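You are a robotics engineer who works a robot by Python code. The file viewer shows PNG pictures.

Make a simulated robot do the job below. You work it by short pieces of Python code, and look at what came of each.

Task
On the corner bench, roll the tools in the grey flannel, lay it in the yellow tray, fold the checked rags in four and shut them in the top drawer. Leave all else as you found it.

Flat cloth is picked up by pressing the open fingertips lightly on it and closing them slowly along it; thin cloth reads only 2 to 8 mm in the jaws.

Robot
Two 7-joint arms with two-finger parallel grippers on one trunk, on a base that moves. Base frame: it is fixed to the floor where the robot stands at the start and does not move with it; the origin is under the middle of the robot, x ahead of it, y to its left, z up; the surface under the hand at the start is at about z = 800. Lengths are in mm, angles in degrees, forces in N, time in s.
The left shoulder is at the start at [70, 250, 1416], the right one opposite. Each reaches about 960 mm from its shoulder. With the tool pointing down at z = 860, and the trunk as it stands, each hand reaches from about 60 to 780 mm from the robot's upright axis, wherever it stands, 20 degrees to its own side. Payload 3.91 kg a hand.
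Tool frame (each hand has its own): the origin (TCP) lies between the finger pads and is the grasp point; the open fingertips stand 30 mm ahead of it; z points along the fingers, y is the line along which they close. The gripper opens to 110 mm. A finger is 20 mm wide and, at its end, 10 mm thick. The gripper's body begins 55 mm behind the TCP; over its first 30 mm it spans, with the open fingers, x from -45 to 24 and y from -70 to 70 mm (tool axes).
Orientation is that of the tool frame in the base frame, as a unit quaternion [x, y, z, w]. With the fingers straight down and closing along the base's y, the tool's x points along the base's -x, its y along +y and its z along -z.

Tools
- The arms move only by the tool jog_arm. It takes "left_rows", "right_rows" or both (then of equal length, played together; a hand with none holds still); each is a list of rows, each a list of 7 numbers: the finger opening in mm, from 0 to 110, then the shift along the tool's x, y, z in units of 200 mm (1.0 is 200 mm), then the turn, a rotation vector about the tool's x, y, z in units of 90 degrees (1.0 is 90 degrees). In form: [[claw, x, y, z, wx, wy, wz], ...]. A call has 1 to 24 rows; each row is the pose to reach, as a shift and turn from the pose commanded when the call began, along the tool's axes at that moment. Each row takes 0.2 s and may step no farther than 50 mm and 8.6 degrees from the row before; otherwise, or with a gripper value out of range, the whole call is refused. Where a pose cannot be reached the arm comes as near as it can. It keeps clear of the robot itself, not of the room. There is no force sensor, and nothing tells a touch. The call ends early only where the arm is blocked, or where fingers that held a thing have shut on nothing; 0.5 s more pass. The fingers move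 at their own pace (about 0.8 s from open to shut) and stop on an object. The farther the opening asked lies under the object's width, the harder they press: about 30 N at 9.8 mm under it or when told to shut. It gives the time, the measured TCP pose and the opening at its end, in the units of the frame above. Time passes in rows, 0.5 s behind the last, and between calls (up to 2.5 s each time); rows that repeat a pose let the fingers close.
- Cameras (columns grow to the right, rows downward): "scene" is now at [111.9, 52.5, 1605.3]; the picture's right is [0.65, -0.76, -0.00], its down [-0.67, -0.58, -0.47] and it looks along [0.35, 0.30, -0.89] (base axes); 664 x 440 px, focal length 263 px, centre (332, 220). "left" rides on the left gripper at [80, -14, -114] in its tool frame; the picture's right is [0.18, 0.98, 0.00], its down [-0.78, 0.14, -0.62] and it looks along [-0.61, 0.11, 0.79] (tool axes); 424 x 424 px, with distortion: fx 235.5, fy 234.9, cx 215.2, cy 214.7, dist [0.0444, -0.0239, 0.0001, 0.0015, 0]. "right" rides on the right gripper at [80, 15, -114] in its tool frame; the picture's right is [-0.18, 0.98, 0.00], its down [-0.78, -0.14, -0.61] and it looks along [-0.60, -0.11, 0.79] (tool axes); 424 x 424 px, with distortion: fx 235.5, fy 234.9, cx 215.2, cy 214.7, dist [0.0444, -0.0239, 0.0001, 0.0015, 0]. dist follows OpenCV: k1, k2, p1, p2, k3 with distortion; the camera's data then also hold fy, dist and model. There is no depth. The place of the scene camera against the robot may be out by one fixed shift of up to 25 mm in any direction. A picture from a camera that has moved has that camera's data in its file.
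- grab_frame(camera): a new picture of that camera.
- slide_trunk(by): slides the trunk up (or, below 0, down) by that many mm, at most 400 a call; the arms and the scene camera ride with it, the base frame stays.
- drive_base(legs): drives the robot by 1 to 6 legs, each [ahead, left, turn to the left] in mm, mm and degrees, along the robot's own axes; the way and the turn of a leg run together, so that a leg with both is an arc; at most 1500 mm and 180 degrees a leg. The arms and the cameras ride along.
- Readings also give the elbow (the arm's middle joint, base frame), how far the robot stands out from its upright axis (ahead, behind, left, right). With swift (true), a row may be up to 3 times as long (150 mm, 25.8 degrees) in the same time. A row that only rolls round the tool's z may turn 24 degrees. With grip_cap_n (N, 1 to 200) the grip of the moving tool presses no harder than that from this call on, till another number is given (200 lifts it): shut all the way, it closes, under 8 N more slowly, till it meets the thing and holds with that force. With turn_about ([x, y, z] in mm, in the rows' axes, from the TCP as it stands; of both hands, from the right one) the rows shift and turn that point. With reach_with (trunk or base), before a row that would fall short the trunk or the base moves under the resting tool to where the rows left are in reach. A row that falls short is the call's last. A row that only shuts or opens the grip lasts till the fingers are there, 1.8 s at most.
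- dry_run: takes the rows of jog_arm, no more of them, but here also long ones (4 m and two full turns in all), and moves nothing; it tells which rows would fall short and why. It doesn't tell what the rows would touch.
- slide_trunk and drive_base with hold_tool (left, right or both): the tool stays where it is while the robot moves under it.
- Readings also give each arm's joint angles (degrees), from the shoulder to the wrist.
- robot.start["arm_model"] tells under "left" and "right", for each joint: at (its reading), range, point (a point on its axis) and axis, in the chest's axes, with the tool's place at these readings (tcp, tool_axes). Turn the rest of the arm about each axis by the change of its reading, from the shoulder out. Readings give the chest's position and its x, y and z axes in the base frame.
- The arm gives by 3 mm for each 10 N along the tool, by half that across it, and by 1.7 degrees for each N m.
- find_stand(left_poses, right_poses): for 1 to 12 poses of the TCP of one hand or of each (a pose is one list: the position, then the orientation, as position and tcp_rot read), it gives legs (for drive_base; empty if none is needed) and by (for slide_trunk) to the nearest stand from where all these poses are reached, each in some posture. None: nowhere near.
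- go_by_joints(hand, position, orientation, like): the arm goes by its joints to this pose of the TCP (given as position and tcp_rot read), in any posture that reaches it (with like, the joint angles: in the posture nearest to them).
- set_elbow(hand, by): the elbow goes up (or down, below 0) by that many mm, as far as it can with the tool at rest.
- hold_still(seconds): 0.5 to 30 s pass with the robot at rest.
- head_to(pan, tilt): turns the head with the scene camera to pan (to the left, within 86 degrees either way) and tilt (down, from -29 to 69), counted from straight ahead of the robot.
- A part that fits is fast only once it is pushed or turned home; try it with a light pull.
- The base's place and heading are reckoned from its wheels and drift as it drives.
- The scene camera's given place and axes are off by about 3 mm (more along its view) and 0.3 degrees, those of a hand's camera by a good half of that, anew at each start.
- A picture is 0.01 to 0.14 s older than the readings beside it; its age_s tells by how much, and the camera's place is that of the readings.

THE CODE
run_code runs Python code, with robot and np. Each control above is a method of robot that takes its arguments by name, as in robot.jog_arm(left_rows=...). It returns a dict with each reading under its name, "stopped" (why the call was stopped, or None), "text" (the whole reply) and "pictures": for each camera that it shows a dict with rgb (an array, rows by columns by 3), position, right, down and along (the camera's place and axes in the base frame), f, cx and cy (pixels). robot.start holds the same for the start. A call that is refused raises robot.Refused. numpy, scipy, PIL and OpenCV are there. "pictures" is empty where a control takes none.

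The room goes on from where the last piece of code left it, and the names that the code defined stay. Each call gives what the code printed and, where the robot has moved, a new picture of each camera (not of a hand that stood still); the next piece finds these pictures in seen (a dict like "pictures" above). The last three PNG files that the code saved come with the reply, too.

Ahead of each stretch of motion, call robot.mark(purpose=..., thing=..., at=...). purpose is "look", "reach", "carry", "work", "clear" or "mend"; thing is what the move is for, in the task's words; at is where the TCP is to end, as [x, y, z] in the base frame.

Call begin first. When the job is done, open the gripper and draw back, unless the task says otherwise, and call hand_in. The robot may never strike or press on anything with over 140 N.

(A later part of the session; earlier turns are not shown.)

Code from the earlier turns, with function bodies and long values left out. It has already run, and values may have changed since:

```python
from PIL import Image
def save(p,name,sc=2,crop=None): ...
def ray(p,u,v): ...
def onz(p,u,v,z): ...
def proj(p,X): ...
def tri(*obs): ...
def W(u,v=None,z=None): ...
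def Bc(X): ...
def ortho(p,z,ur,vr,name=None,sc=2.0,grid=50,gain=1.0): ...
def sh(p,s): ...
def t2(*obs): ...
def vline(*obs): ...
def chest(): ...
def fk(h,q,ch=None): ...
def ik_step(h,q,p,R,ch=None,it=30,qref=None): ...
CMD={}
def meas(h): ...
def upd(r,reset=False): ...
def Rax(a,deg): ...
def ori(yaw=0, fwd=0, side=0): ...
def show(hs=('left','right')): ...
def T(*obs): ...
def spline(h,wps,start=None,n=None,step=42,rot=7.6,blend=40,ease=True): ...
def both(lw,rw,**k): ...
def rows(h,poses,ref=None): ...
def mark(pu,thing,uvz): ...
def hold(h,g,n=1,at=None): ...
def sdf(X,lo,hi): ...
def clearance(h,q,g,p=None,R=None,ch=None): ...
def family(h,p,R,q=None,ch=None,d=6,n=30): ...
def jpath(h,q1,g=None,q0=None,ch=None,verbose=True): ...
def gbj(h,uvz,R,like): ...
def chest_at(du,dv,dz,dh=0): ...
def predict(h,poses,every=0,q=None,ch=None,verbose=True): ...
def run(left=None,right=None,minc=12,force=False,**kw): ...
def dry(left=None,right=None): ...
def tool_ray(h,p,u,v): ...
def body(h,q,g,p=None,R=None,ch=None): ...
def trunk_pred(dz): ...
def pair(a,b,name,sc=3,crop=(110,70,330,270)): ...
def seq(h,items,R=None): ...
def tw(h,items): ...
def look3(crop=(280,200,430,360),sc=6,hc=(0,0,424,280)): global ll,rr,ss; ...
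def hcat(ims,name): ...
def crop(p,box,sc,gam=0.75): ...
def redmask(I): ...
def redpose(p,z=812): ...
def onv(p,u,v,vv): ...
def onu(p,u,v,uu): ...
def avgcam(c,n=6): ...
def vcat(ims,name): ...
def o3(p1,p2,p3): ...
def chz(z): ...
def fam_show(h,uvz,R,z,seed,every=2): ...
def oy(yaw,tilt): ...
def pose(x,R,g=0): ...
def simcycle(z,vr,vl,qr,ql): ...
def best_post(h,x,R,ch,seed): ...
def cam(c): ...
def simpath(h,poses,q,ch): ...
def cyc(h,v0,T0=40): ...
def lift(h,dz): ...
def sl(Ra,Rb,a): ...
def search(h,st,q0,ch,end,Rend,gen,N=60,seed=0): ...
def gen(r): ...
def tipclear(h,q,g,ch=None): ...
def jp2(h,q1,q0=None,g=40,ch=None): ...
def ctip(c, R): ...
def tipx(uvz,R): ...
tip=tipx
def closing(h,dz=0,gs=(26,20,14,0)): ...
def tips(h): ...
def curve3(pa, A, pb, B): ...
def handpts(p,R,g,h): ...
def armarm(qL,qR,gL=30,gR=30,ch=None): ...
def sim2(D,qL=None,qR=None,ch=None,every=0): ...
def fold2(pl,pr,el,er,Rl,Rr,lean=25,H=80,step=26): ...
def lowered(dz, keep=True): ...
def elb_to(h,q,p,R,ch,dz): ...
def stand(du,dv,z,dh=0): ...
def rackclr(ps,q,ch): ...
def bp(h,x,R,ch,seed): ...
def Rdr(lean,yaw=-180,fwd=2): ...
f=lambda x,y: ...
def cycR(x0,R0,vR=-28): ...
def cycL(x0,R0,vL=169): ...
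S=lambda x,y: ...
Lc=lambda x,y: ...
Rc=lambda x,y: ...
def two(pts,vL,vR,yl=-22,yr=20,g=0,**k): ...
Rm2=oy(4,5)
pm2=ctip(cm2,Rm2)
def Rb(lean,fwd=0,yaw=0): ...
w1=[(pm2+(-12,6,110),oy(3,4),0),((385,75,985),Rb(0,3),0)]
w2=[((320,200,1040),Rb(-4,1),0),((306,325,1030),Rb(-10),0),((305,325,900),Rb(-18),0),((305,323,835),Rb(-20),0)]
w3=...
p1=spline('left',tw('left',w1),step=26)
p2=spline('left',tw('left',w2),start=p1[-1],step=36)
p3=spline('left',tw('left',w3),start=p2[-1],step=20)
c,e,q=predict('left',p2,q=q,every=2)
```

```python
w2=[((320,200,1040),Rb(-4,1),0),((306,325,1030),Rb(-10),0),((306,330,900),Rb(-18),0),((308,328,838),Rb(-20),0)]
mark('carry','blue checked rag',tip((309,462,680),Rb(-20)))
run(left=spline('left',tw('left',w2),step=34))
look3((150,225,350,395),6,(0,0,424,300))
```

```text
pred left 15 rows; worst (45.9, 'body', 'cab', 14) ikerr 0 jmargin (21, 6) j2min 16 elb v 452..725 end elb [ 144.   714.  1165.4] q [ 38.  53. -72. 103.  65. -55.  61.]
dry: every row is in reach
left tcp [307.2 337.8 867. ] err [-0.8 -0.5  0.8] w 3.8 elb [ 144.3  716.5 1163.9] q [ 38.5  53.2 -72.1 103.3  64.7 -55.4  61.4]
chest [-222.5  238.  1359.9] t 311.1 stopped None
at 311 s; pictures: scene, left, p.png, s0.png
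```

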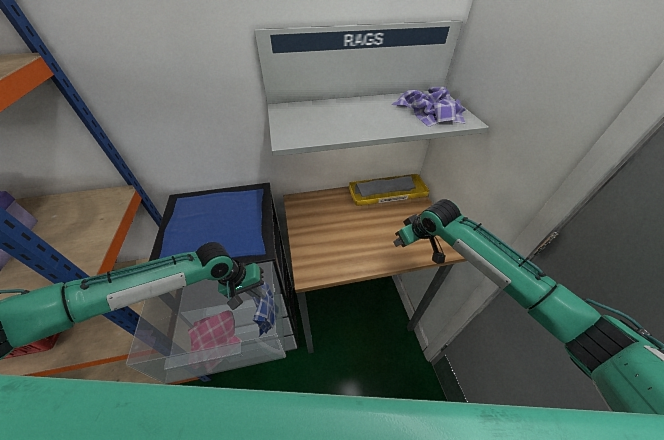

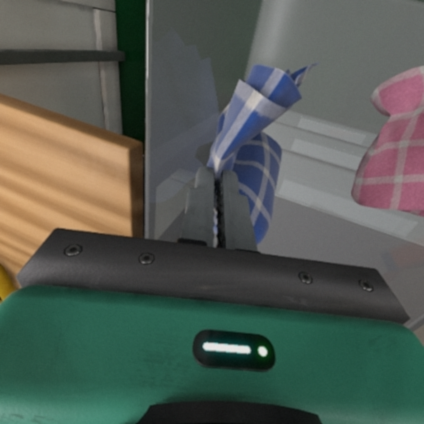

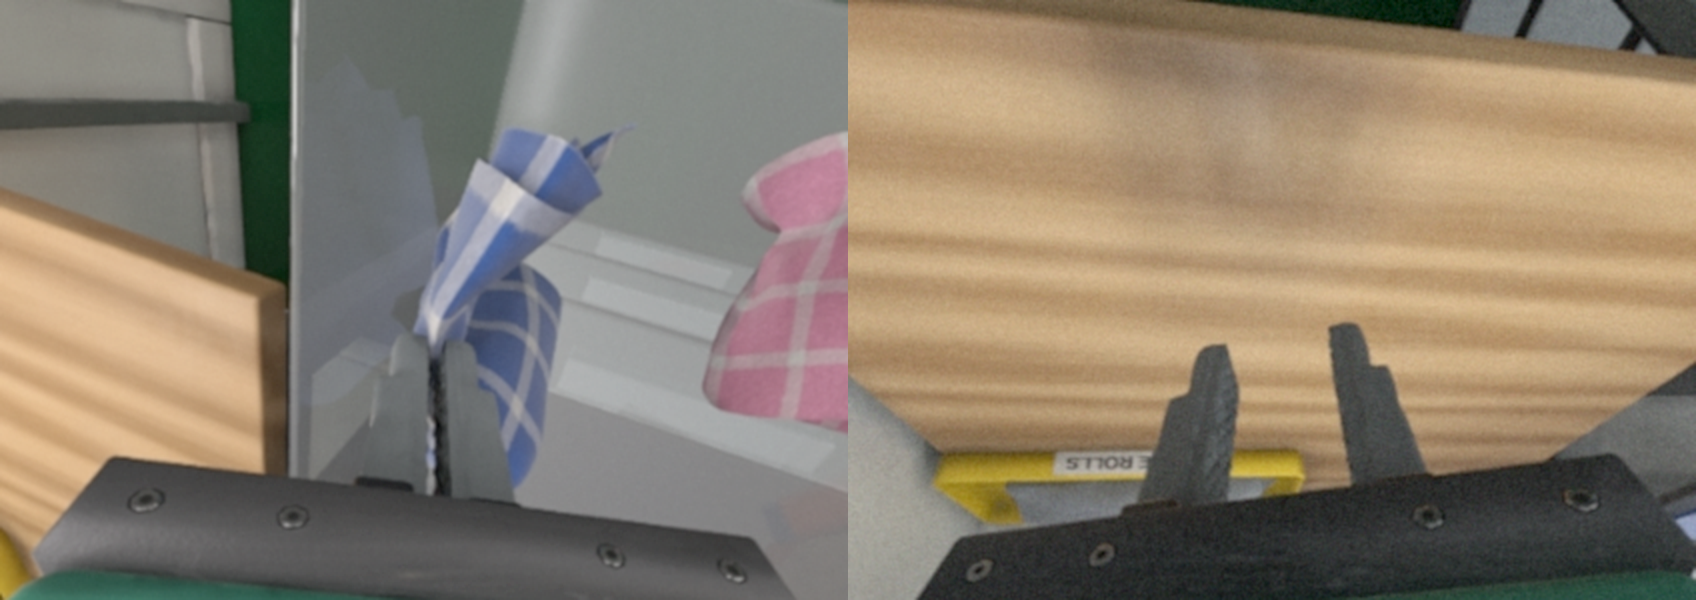

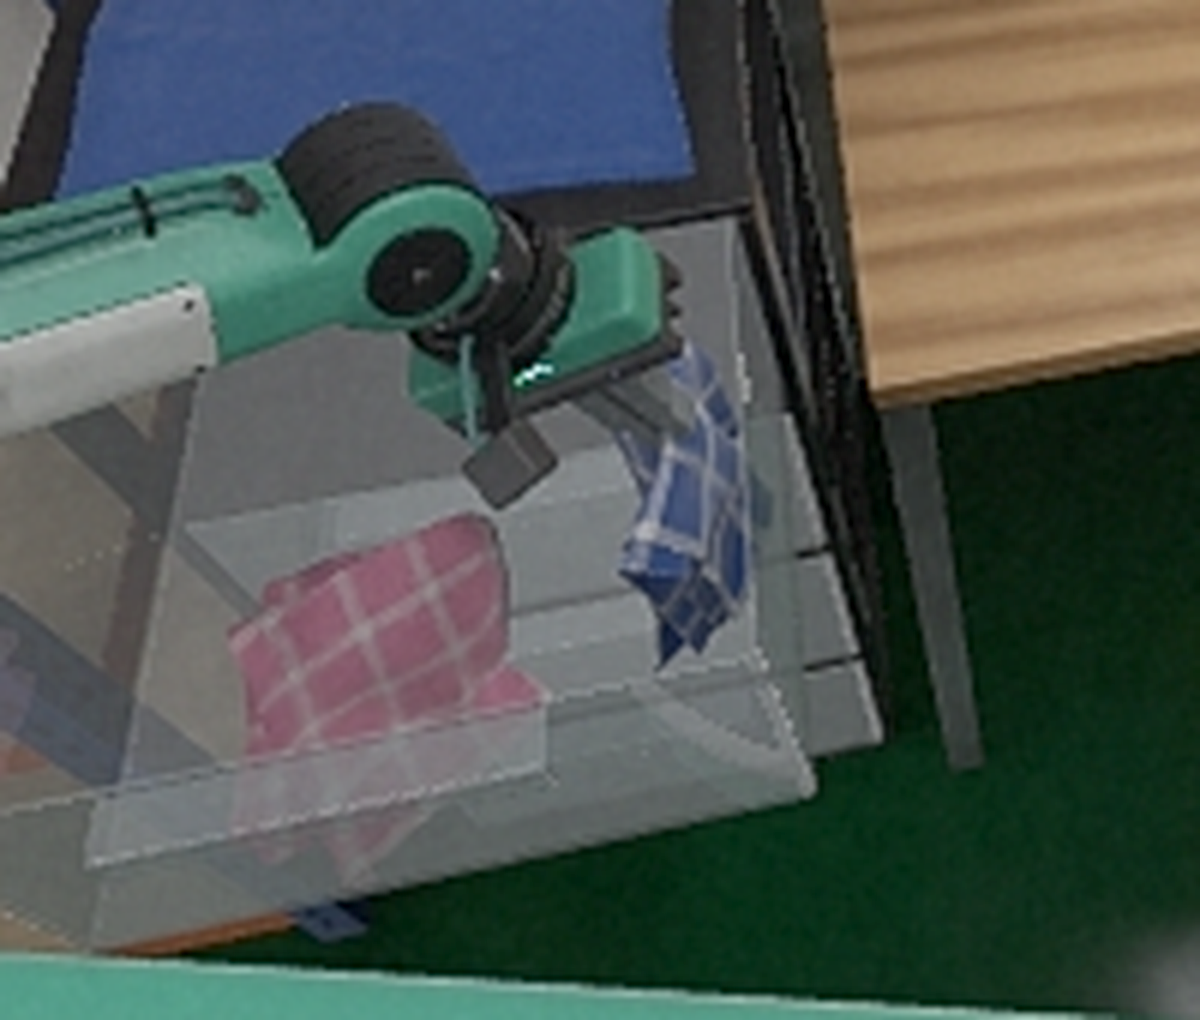

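```python
w3=[((309,328,806),Rb(-20),0),((309,372,780),Rb(-20),0),((309,440,718),Rb(-20),0),((309,458,696),Rb(-20),0)]
run(left=spline('left',tw('left',w3),step=20,blend=15))
ll=avgcam('left'); ss=avgcam('scene'); hcat([crop(ll,(0,0,424,280),2,1.0),crop(ss,(150,255,310,390),4.2,0.8)],'a.png')
ortho(ll,672,(180,430),(280,520),'b.png',sc=3,grid=20)
```

```text
pred left 12 rows; worst (25.0, 'cam', 'drF', 8) ikerr 0 jmargin (42, 4) j2min 52 elb v 708..733 end elb [ 107.   731.4 1145.9] q [ 28.  55. -74.  81.  79. -38.  33.]
dry: every row is in reach
left tcp [308.7 467.9 724.8] err [-0.3 -0.4  0.6] w 3.8 elb [ 106.  733. 1145.] q [ 28.   54.4 -73.3  81.3  78.6 -38.   32.9]
chest [-222.6  238.5 1360.6] t 314.4 stopped None
at 314 s; pictures: scene, left, a.png, b.png
```

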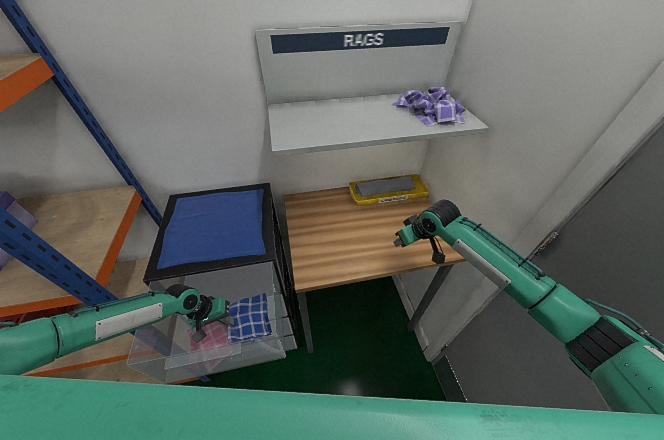

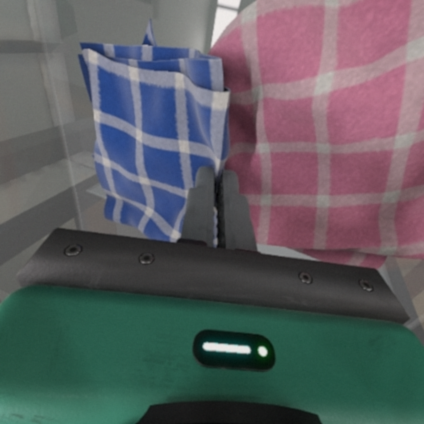

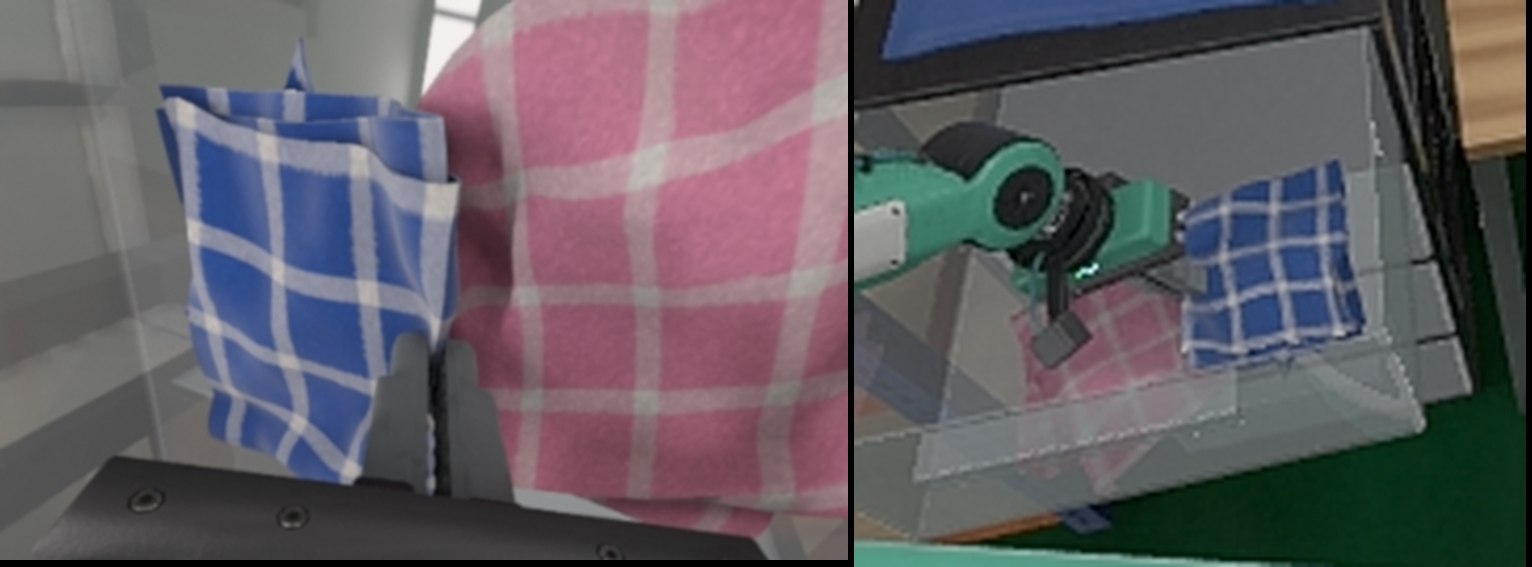

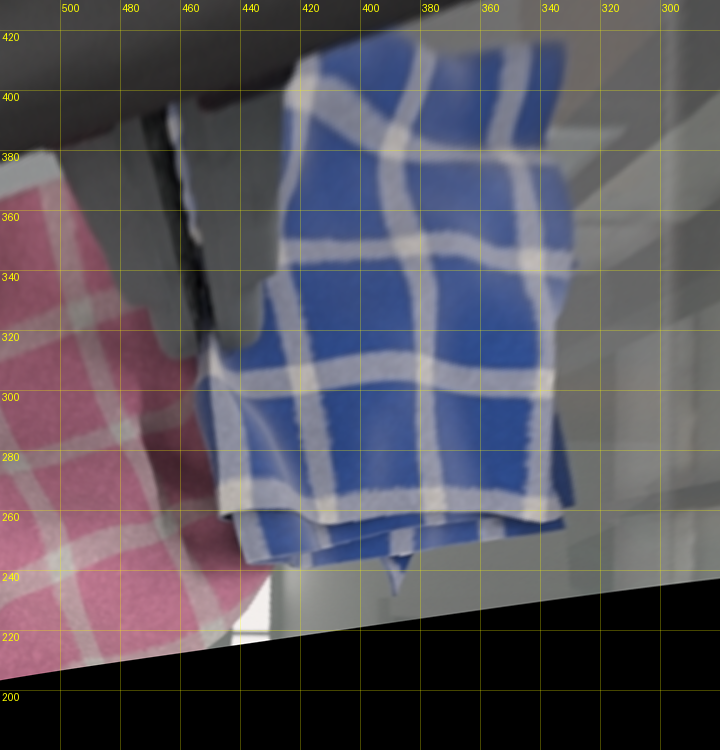

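```python
ll=avgcam('left',10); ss=avgcam('scene',12)
hcat([crop(ll,(70,5,240,110),6,0.8),crop(ss,(222,315,282,350),12,0.8)],'a.png')
print(T((ll,150.5,19.5),(ss,150+(1288-854)/4.2,255+372/4.2)))
```

```text
(array([230.7, 394.7, 680.1]), [1.2, 1.2])
at 314 s; pictures: a.png
```

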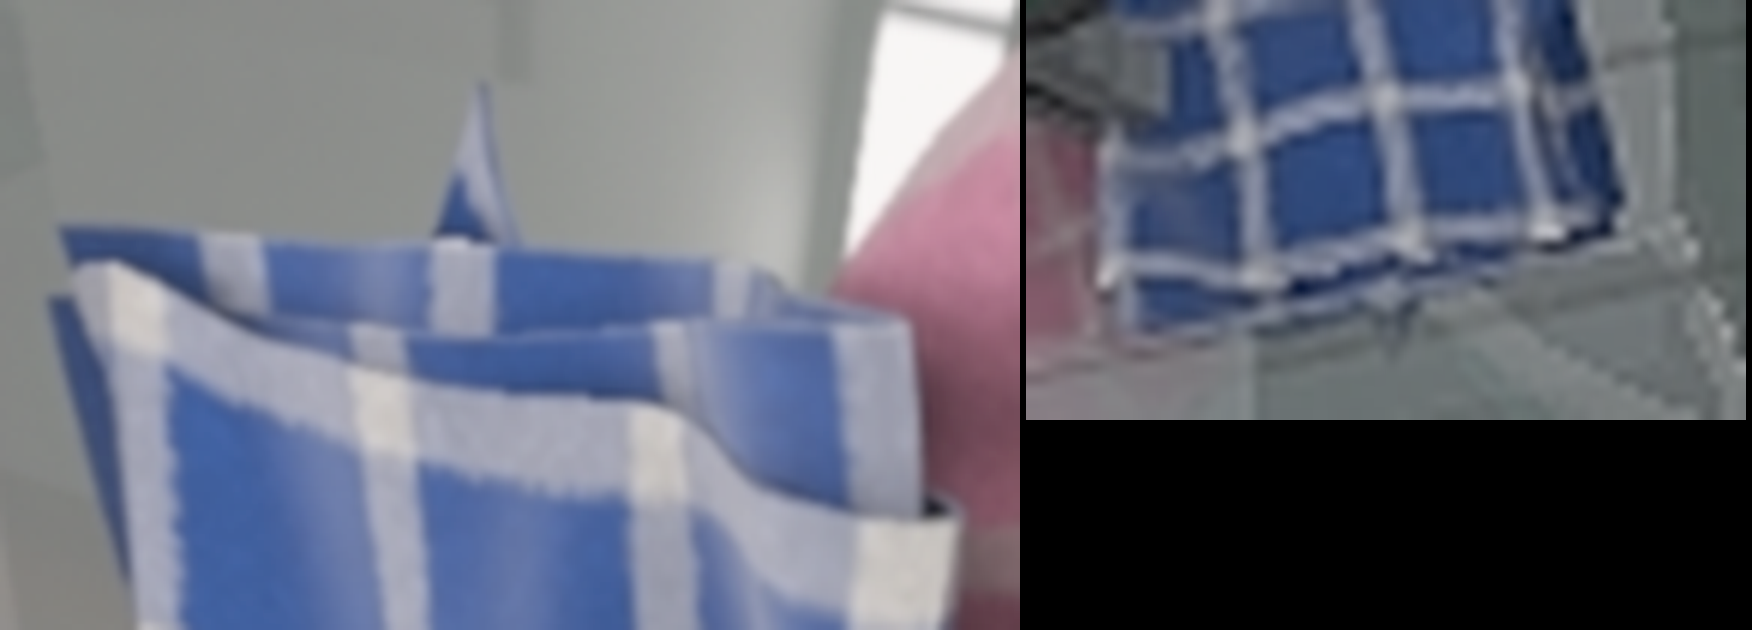

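```python
mark('mend','blue checked rag',tip((308,338,686),Rb(-27)))
up=[((309,432,760),Rb(-21),0),((308,428,815),Rb(-22),0),((307,440,850),Rb(-23),0)]
p1=spline('left',tw('left',up),step=28)
dn=[((308,446,812),Rb(-23),0),((309,432,790),Rb(-24),0),((309,400,762),Rb(-25),0),((309,348,708),Rb(-27),0),((309,336,690),Rb(-27),0)]
c,e,q=predict('left',p1); predict('left',spline('left',tw('left',dn),start=p1[-1],step=20),q=q,every=2)
run(left=p1)
for i in range(2): cam('left')
ll=avgcam('left',3); ss=avgcam('scene',4); hcat([crop(ll,(100,0,424,280),2.6,1.0),crop(ss,(170,255,310,390),5.4,0.8)],'a.png')
```

```text
pred left 7 rows; worst (25.0, 'cam', 'drF', 0) ikerr 0 jmargin (40, 4) j2min 55 elb v 736..783 end elb [  98.9  782.7 1223.4] q [ 34.  67. -70. 104.  79. -47.  44.]
  left 1 tcp [307.8 456.1 848.6] elb [ 100.   776.1 1210.3] q [ 32.  65. -71. 100.  79. -44.  41.] (45.2, 'body', 'cab')
  left 3 tcp [308.9 442.4 816.8] elb [ 105.2  760.8 1187.5] q [ 31.  61. -71.  96.  79. -42.  40.] (44.1, 'body', 'cab')
  left 5 tcp [309.  415.8 791.6] elb [ 112.3  740.6 1163.6] q [ 31.  57. -72.  92.  77. -41.  40.] (32.5, 'cam', 'drF')
  left 7 tcp [309.  390.2 765.2] elb [ 117.7  718.4 1140.4] q [ 30.  52. -73.  88.  77. -39.  40.] (25.0, 'cam', 'drF')
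  left 9 tcp [309.  365.2 738.3] elb [ 121.5  694.1 1118. ] q [ 30.  48. -73.  83.  76. -38.  39.] (25.0, 'cam', 'drF')
  left 11 tcp [309.  349.6 716.7] elb [ 123.4  675.  1102.6] q [ 30.  44. -73.  79.  76. -36.  38.] (25.0, 'cam', 'drF')
 pred left 12 rows; worst (25.0, 'cam', 'drF', 7) ikerr 0 jmargin (42, 4) j2min 44 elb v 675..780 end elb [ 123.4  675.  1102.6] q [ 30.  44. -73.  79.  76. -36.  38.]
 pred left 7 rows; worst (25.0, 'cam', 'drF', 0) ikerr 0 jmargin (40, 4) j2min 55 elb v 736..783 end elb [  98.9  782.7 1223.4] q [ 34.  67. -70. 104.  79. -47.  44.]
dry: every row is in reach
left tcp [305.9 451.1 877.5] err [-1.1 -0.6 -0.1] w 3.8 elb [  98.8  784.3 1222.9] q [ 33.9  67.4 -69.7 104.2  78.6 -46.7  44.6]
chest [-222.6  238.6 1360.8] t 316.3 stopped None
at 317 s; pictures: scene, left, a.png
```

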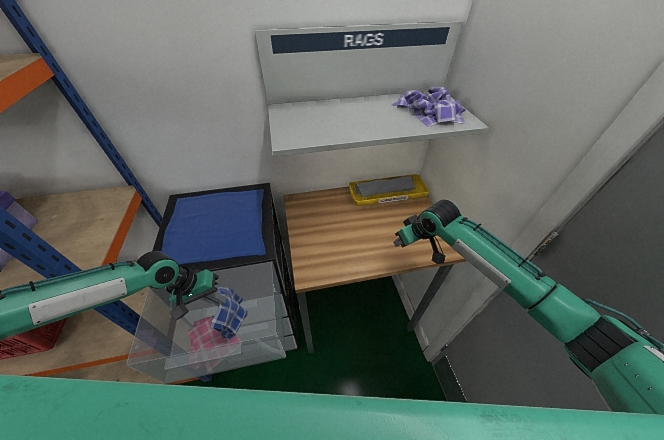

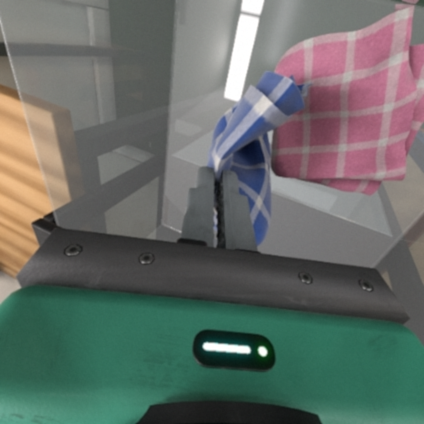

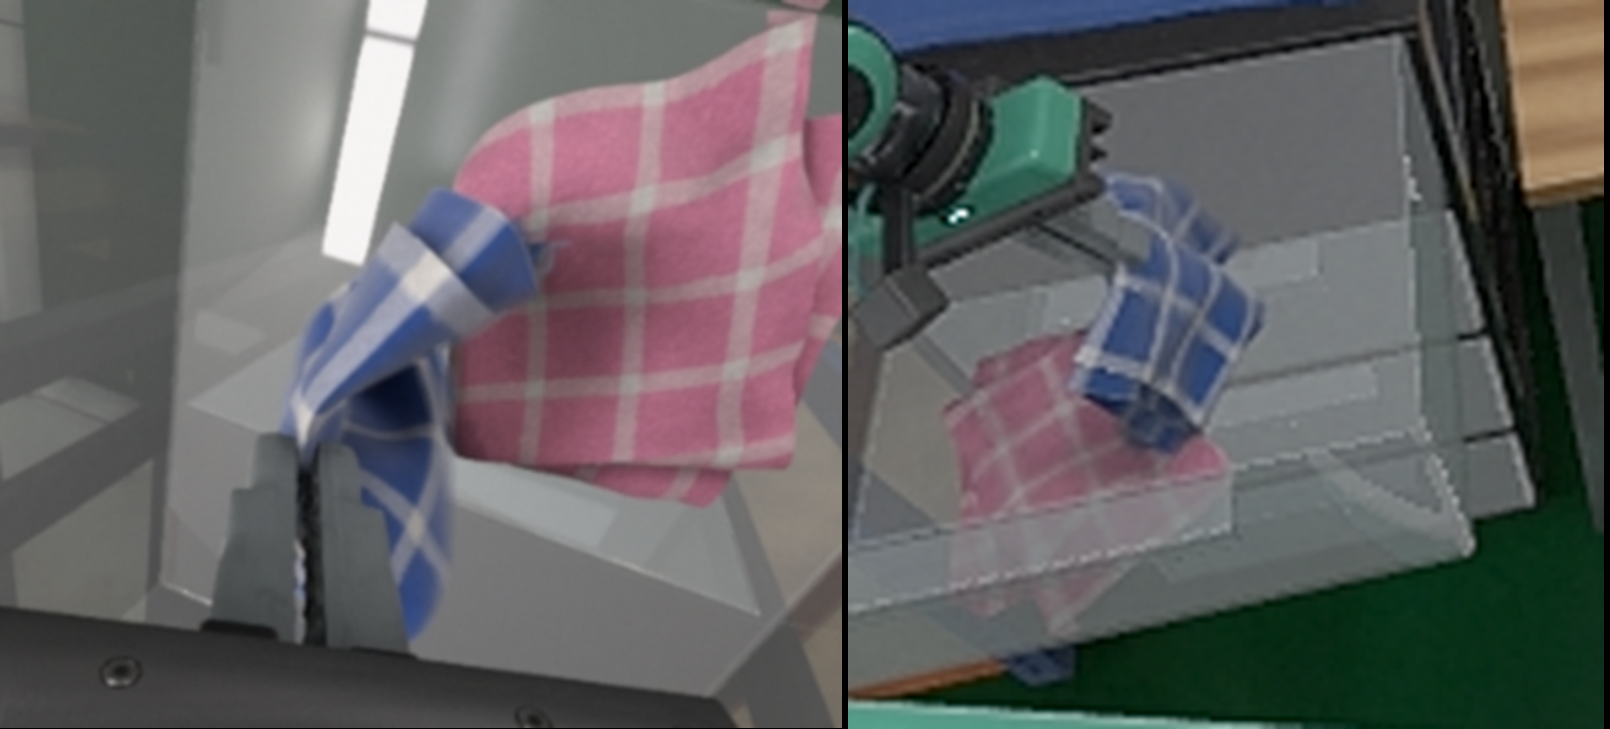

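```python
print(dn)
print(tips('left'), tips('right'))
```

```text
[((308, 446, 812), array([[-1. , -0.2,  0.1],
       [-0.2,  0.9, -0.4],
       [ 0. , -0.4, -0.9]]), 0), ((309, 432, 790), array([[-1. , -0.2,  0.1],
       [-0.2,  0.9, -0.4],
       [-0. , -0.4, -0.9]]), 0), ((309, 400, 762), array([[-1. , -0.2,  0.1],
       [-0.2,  0.9, -0.4],
       [-0. , -0.4, -0.9]]), 0), ((309, 348, 708), array([[-1. , -0.2,  0.1],
       [-0.2,  0.9, -0.4],
       [-0. , -0.5, -0.9]]), 0), ((309, 336, 690), array([[-1. , -0.2,  0.1],
       [-0.2,  0.9, -0.4],
       [-0. , -0.5, -0.9]]), 0)]
[307. 440. 850.] [ 365. -125.  900.]
at 317 s; pictures: none, as the robot has not moved
```

```python
look3((150,225,350,395),5,(0,0,424,424))
```

```text
at 319 s; pictures: p.png, s0.png
```

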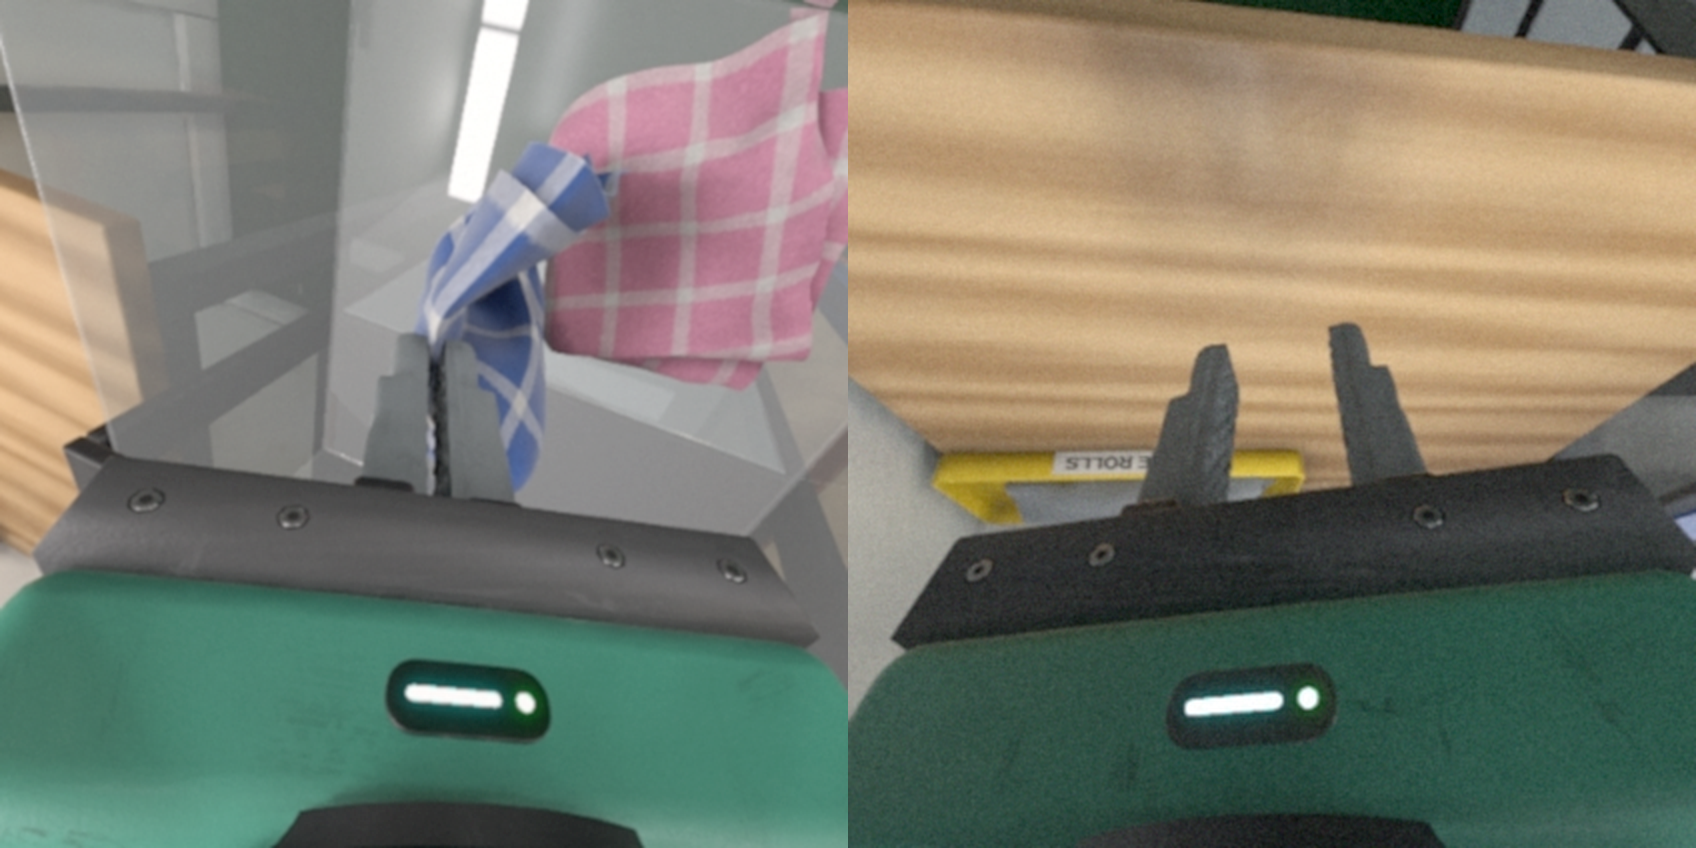

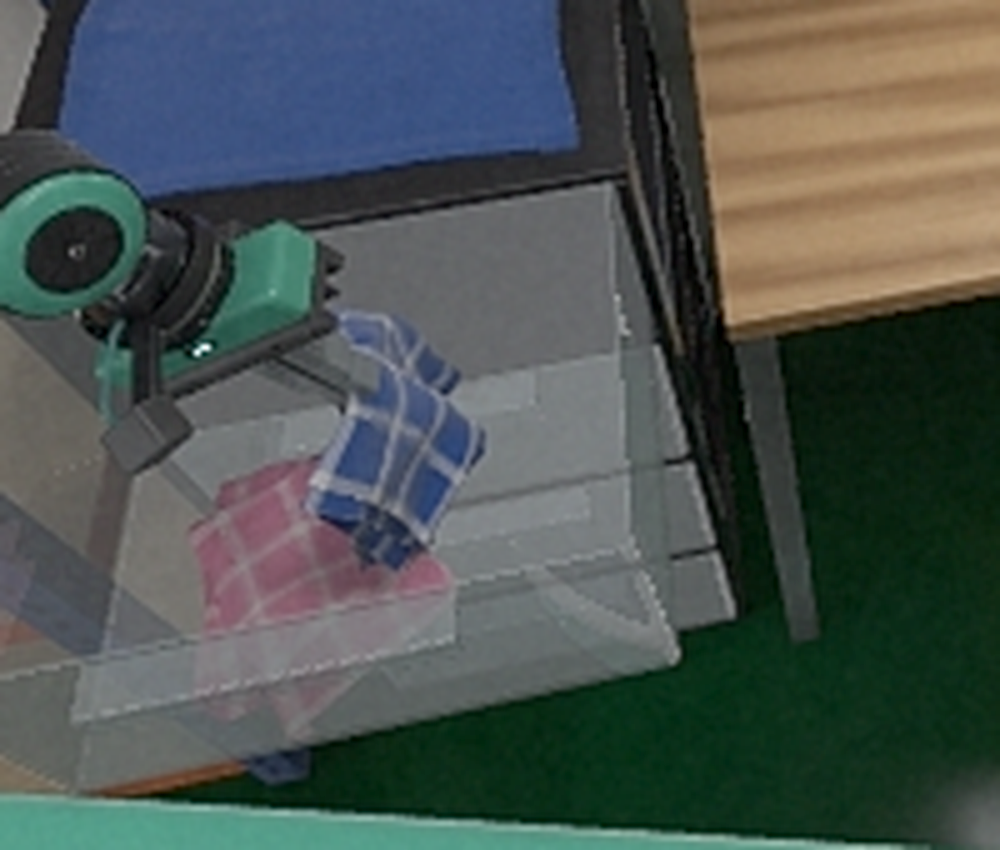

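```python
mark('carry','blue checked rag',(309,336,690))
r=run(left=spline('left',tw('left',dn),step=20))
show(r)
look3((150,225,350,395),5,(0,0,424,424))
```

```text
pred left 12 rows; worst (25.0, 'cam', 'drF', 7) ikerr 0 jmargin (42, 4) j2min 44 elb v 675..781 end elb [ 123.3  675.4 1102.8] q [ 30.  44. -73.  79.  76. -37.  38.]
dry: every row is in reach
left tcp [308.3 348.8 717.1] err [-0.7 -0.8  0.4] w 3.8 elb [ 123.4  676.9 1102. ] q [ 29.6  44.1 -73.4  79.1  75.7 -36.8  38. ]
chest [-222.6  238.  1360.1] t 321.7 stopped None
Traceback (most recent call last):
  File "code173", line 3, in <module>
    show(r)
    ~~~~^^^
  File "code9", line 17, in show
    p,R=meas(h)
        ~~~~^^^
  File "code9", line 3, in meas
    def meas(h): return np.array(ST[h+'_position'],float),Rot.from_quat(ST[h+'_tcp_rot']).as_matrix()
                                 ~~^^^^^^^^^^^^^^^
KeyError: 'stopped_position'
at 322 s; pictures: scene, left
```

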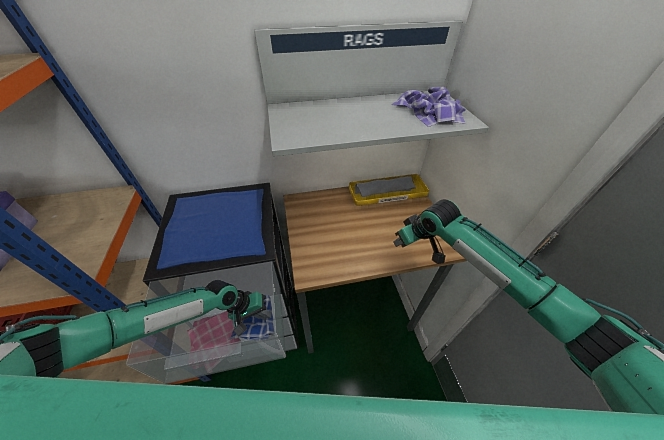

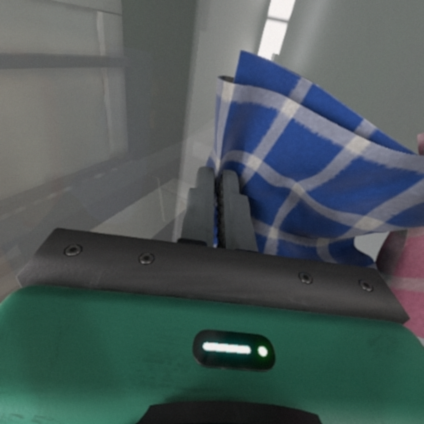

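```python
look3((150,245,350,395),6,(0,0,424,300))
```

```text
at 322 s; pictures: p.png, s0.png
```

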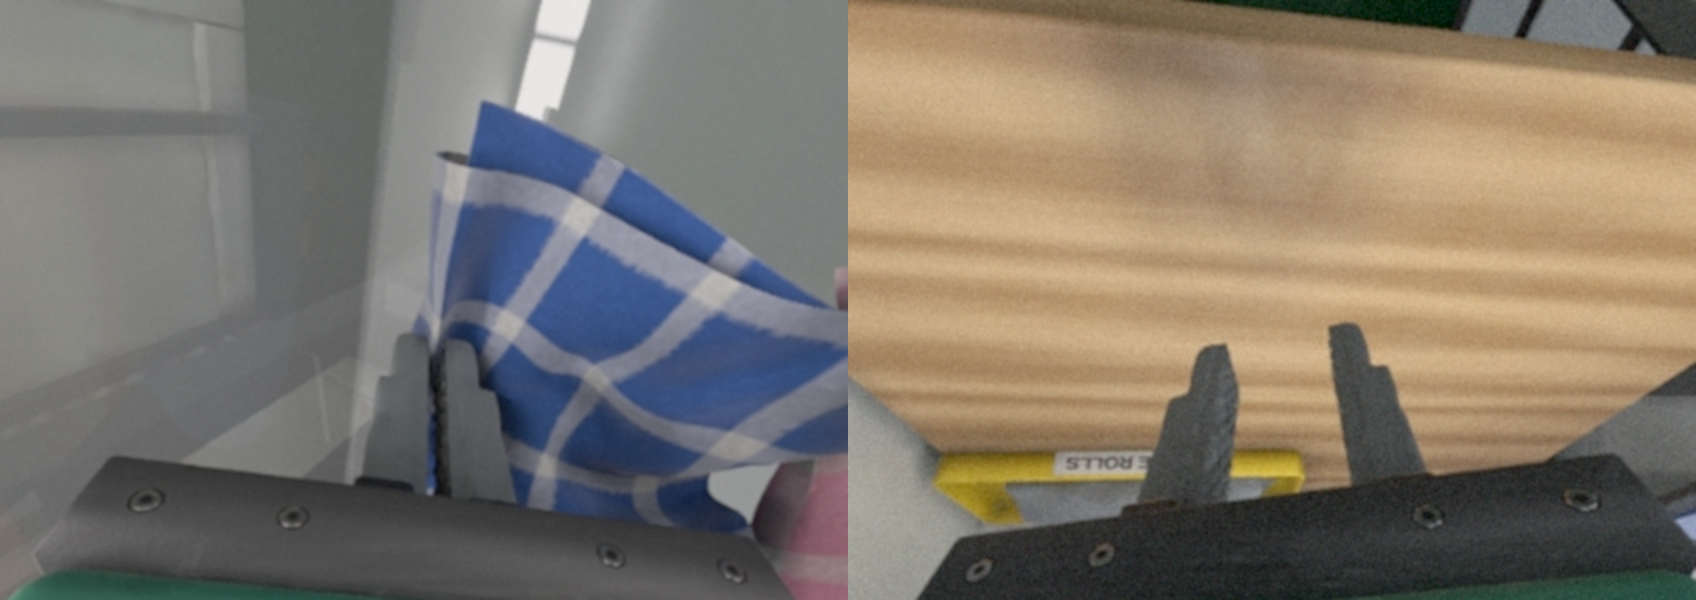

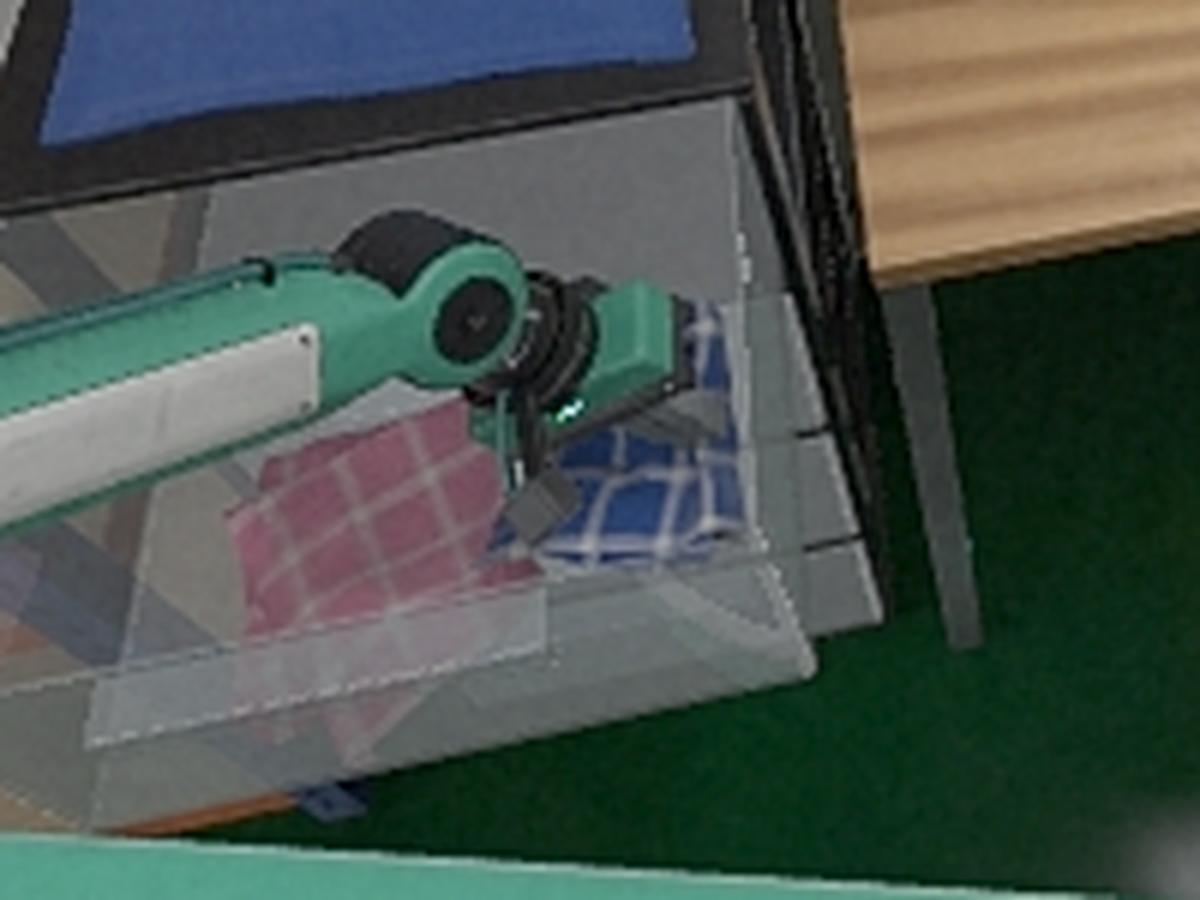

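```python
mark('clear','blue checked rag',(305,395,830))
R=CMD['left'][1]
ps=[pose((309,331,681),R,0),pose((309,331,681),R,18),pose((309,332,686),R,34)]
st=ps[-1]
ps+=spline('left',tw('left',[((309,345,720),R,36),((306,385,800),Rb(-23),36)]),start=st,step=30)
r=run(left=ps)
look3((150,245,350,395),6,(0,0,424,300))
```

```text
pred left 9 rows; worst (24.6, 'body', 'drR', 0) ikerr 0 jmargin (46, 4) j2min 43 elb v 668..743 end elb [ 118.8  743.2 1174.6] q [ 33.  58. -72.  98.  72. -46.  49.]
dry: every row is in reach
left tcp [305.6 396.7 828.1] err [-0.4 -0.   0.5] w 36.8 elb [ 118.3  745.  1174. ] q [ 33.2  58.  -71.7  98.5  71.8 -45.5  49.2]
chest [-222.7  238.5 1360.6] t 324.2 stopped None
at 324 s; pictures: scene, left, p.png, s0.png
```

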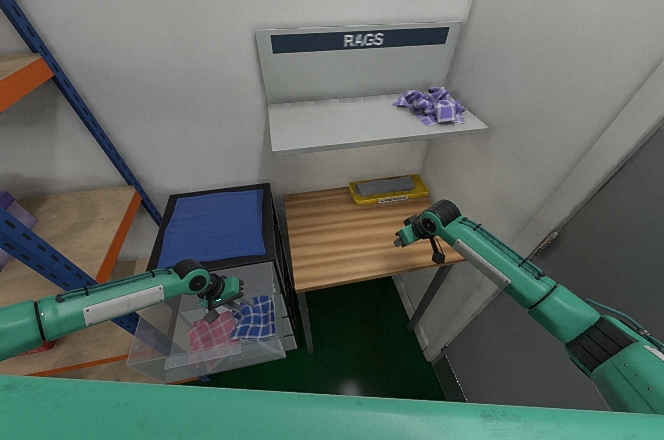

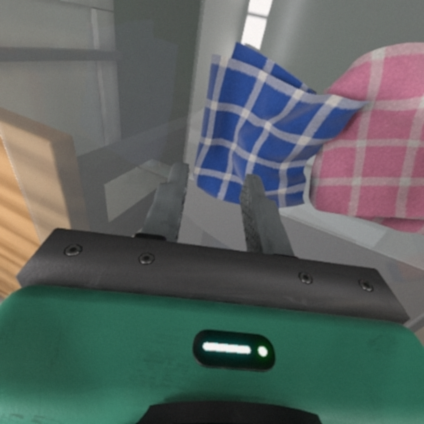

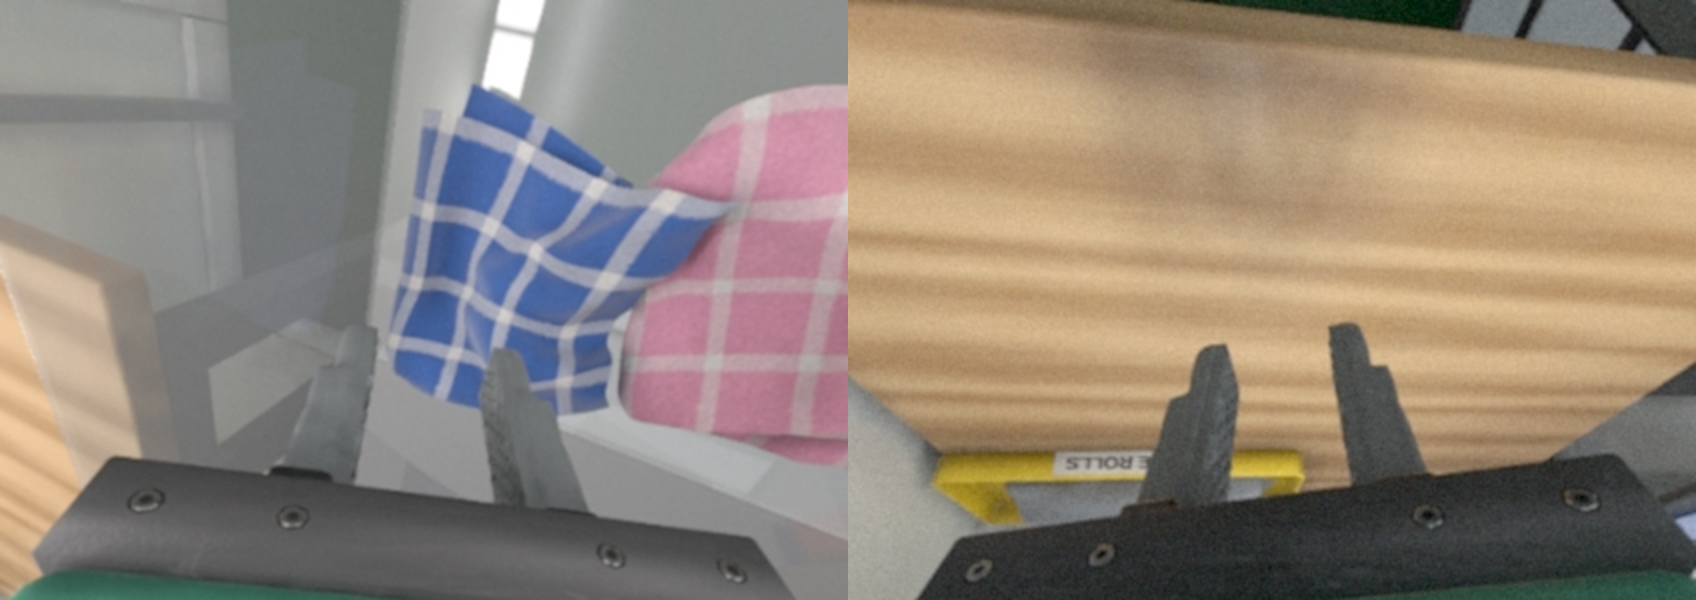

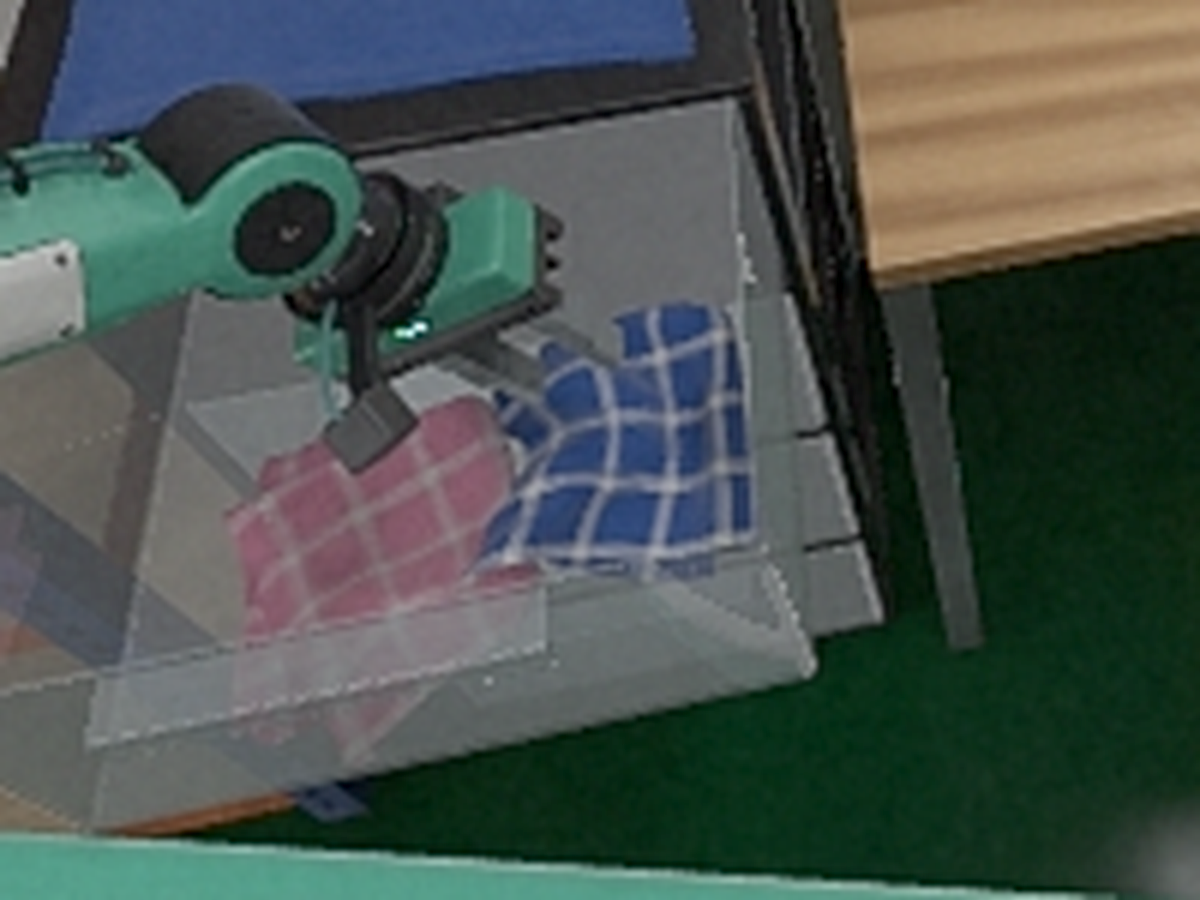

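```python
la=avgcam('left',4); sa=avgcam('scene',6)
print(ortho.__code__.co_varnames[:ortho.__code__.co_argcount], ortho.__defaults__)
ortho(la,672,(160,420),(280,660),'o1.png',3)
ortho(sa,672,(160,420),(280,660),'o2.png',3)
I=crop(la,(170,20,424,260),5); 
print(type(I))
try: I.save('c.png')
except Exception as e: Image.fromarray(I).save('c.png')
```

```text
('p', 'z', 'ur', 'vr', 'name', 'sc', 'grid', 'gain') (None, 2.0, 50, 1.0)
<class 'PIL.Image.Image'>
at 324 s; pictures: o1.png, o2.png, c.png
```

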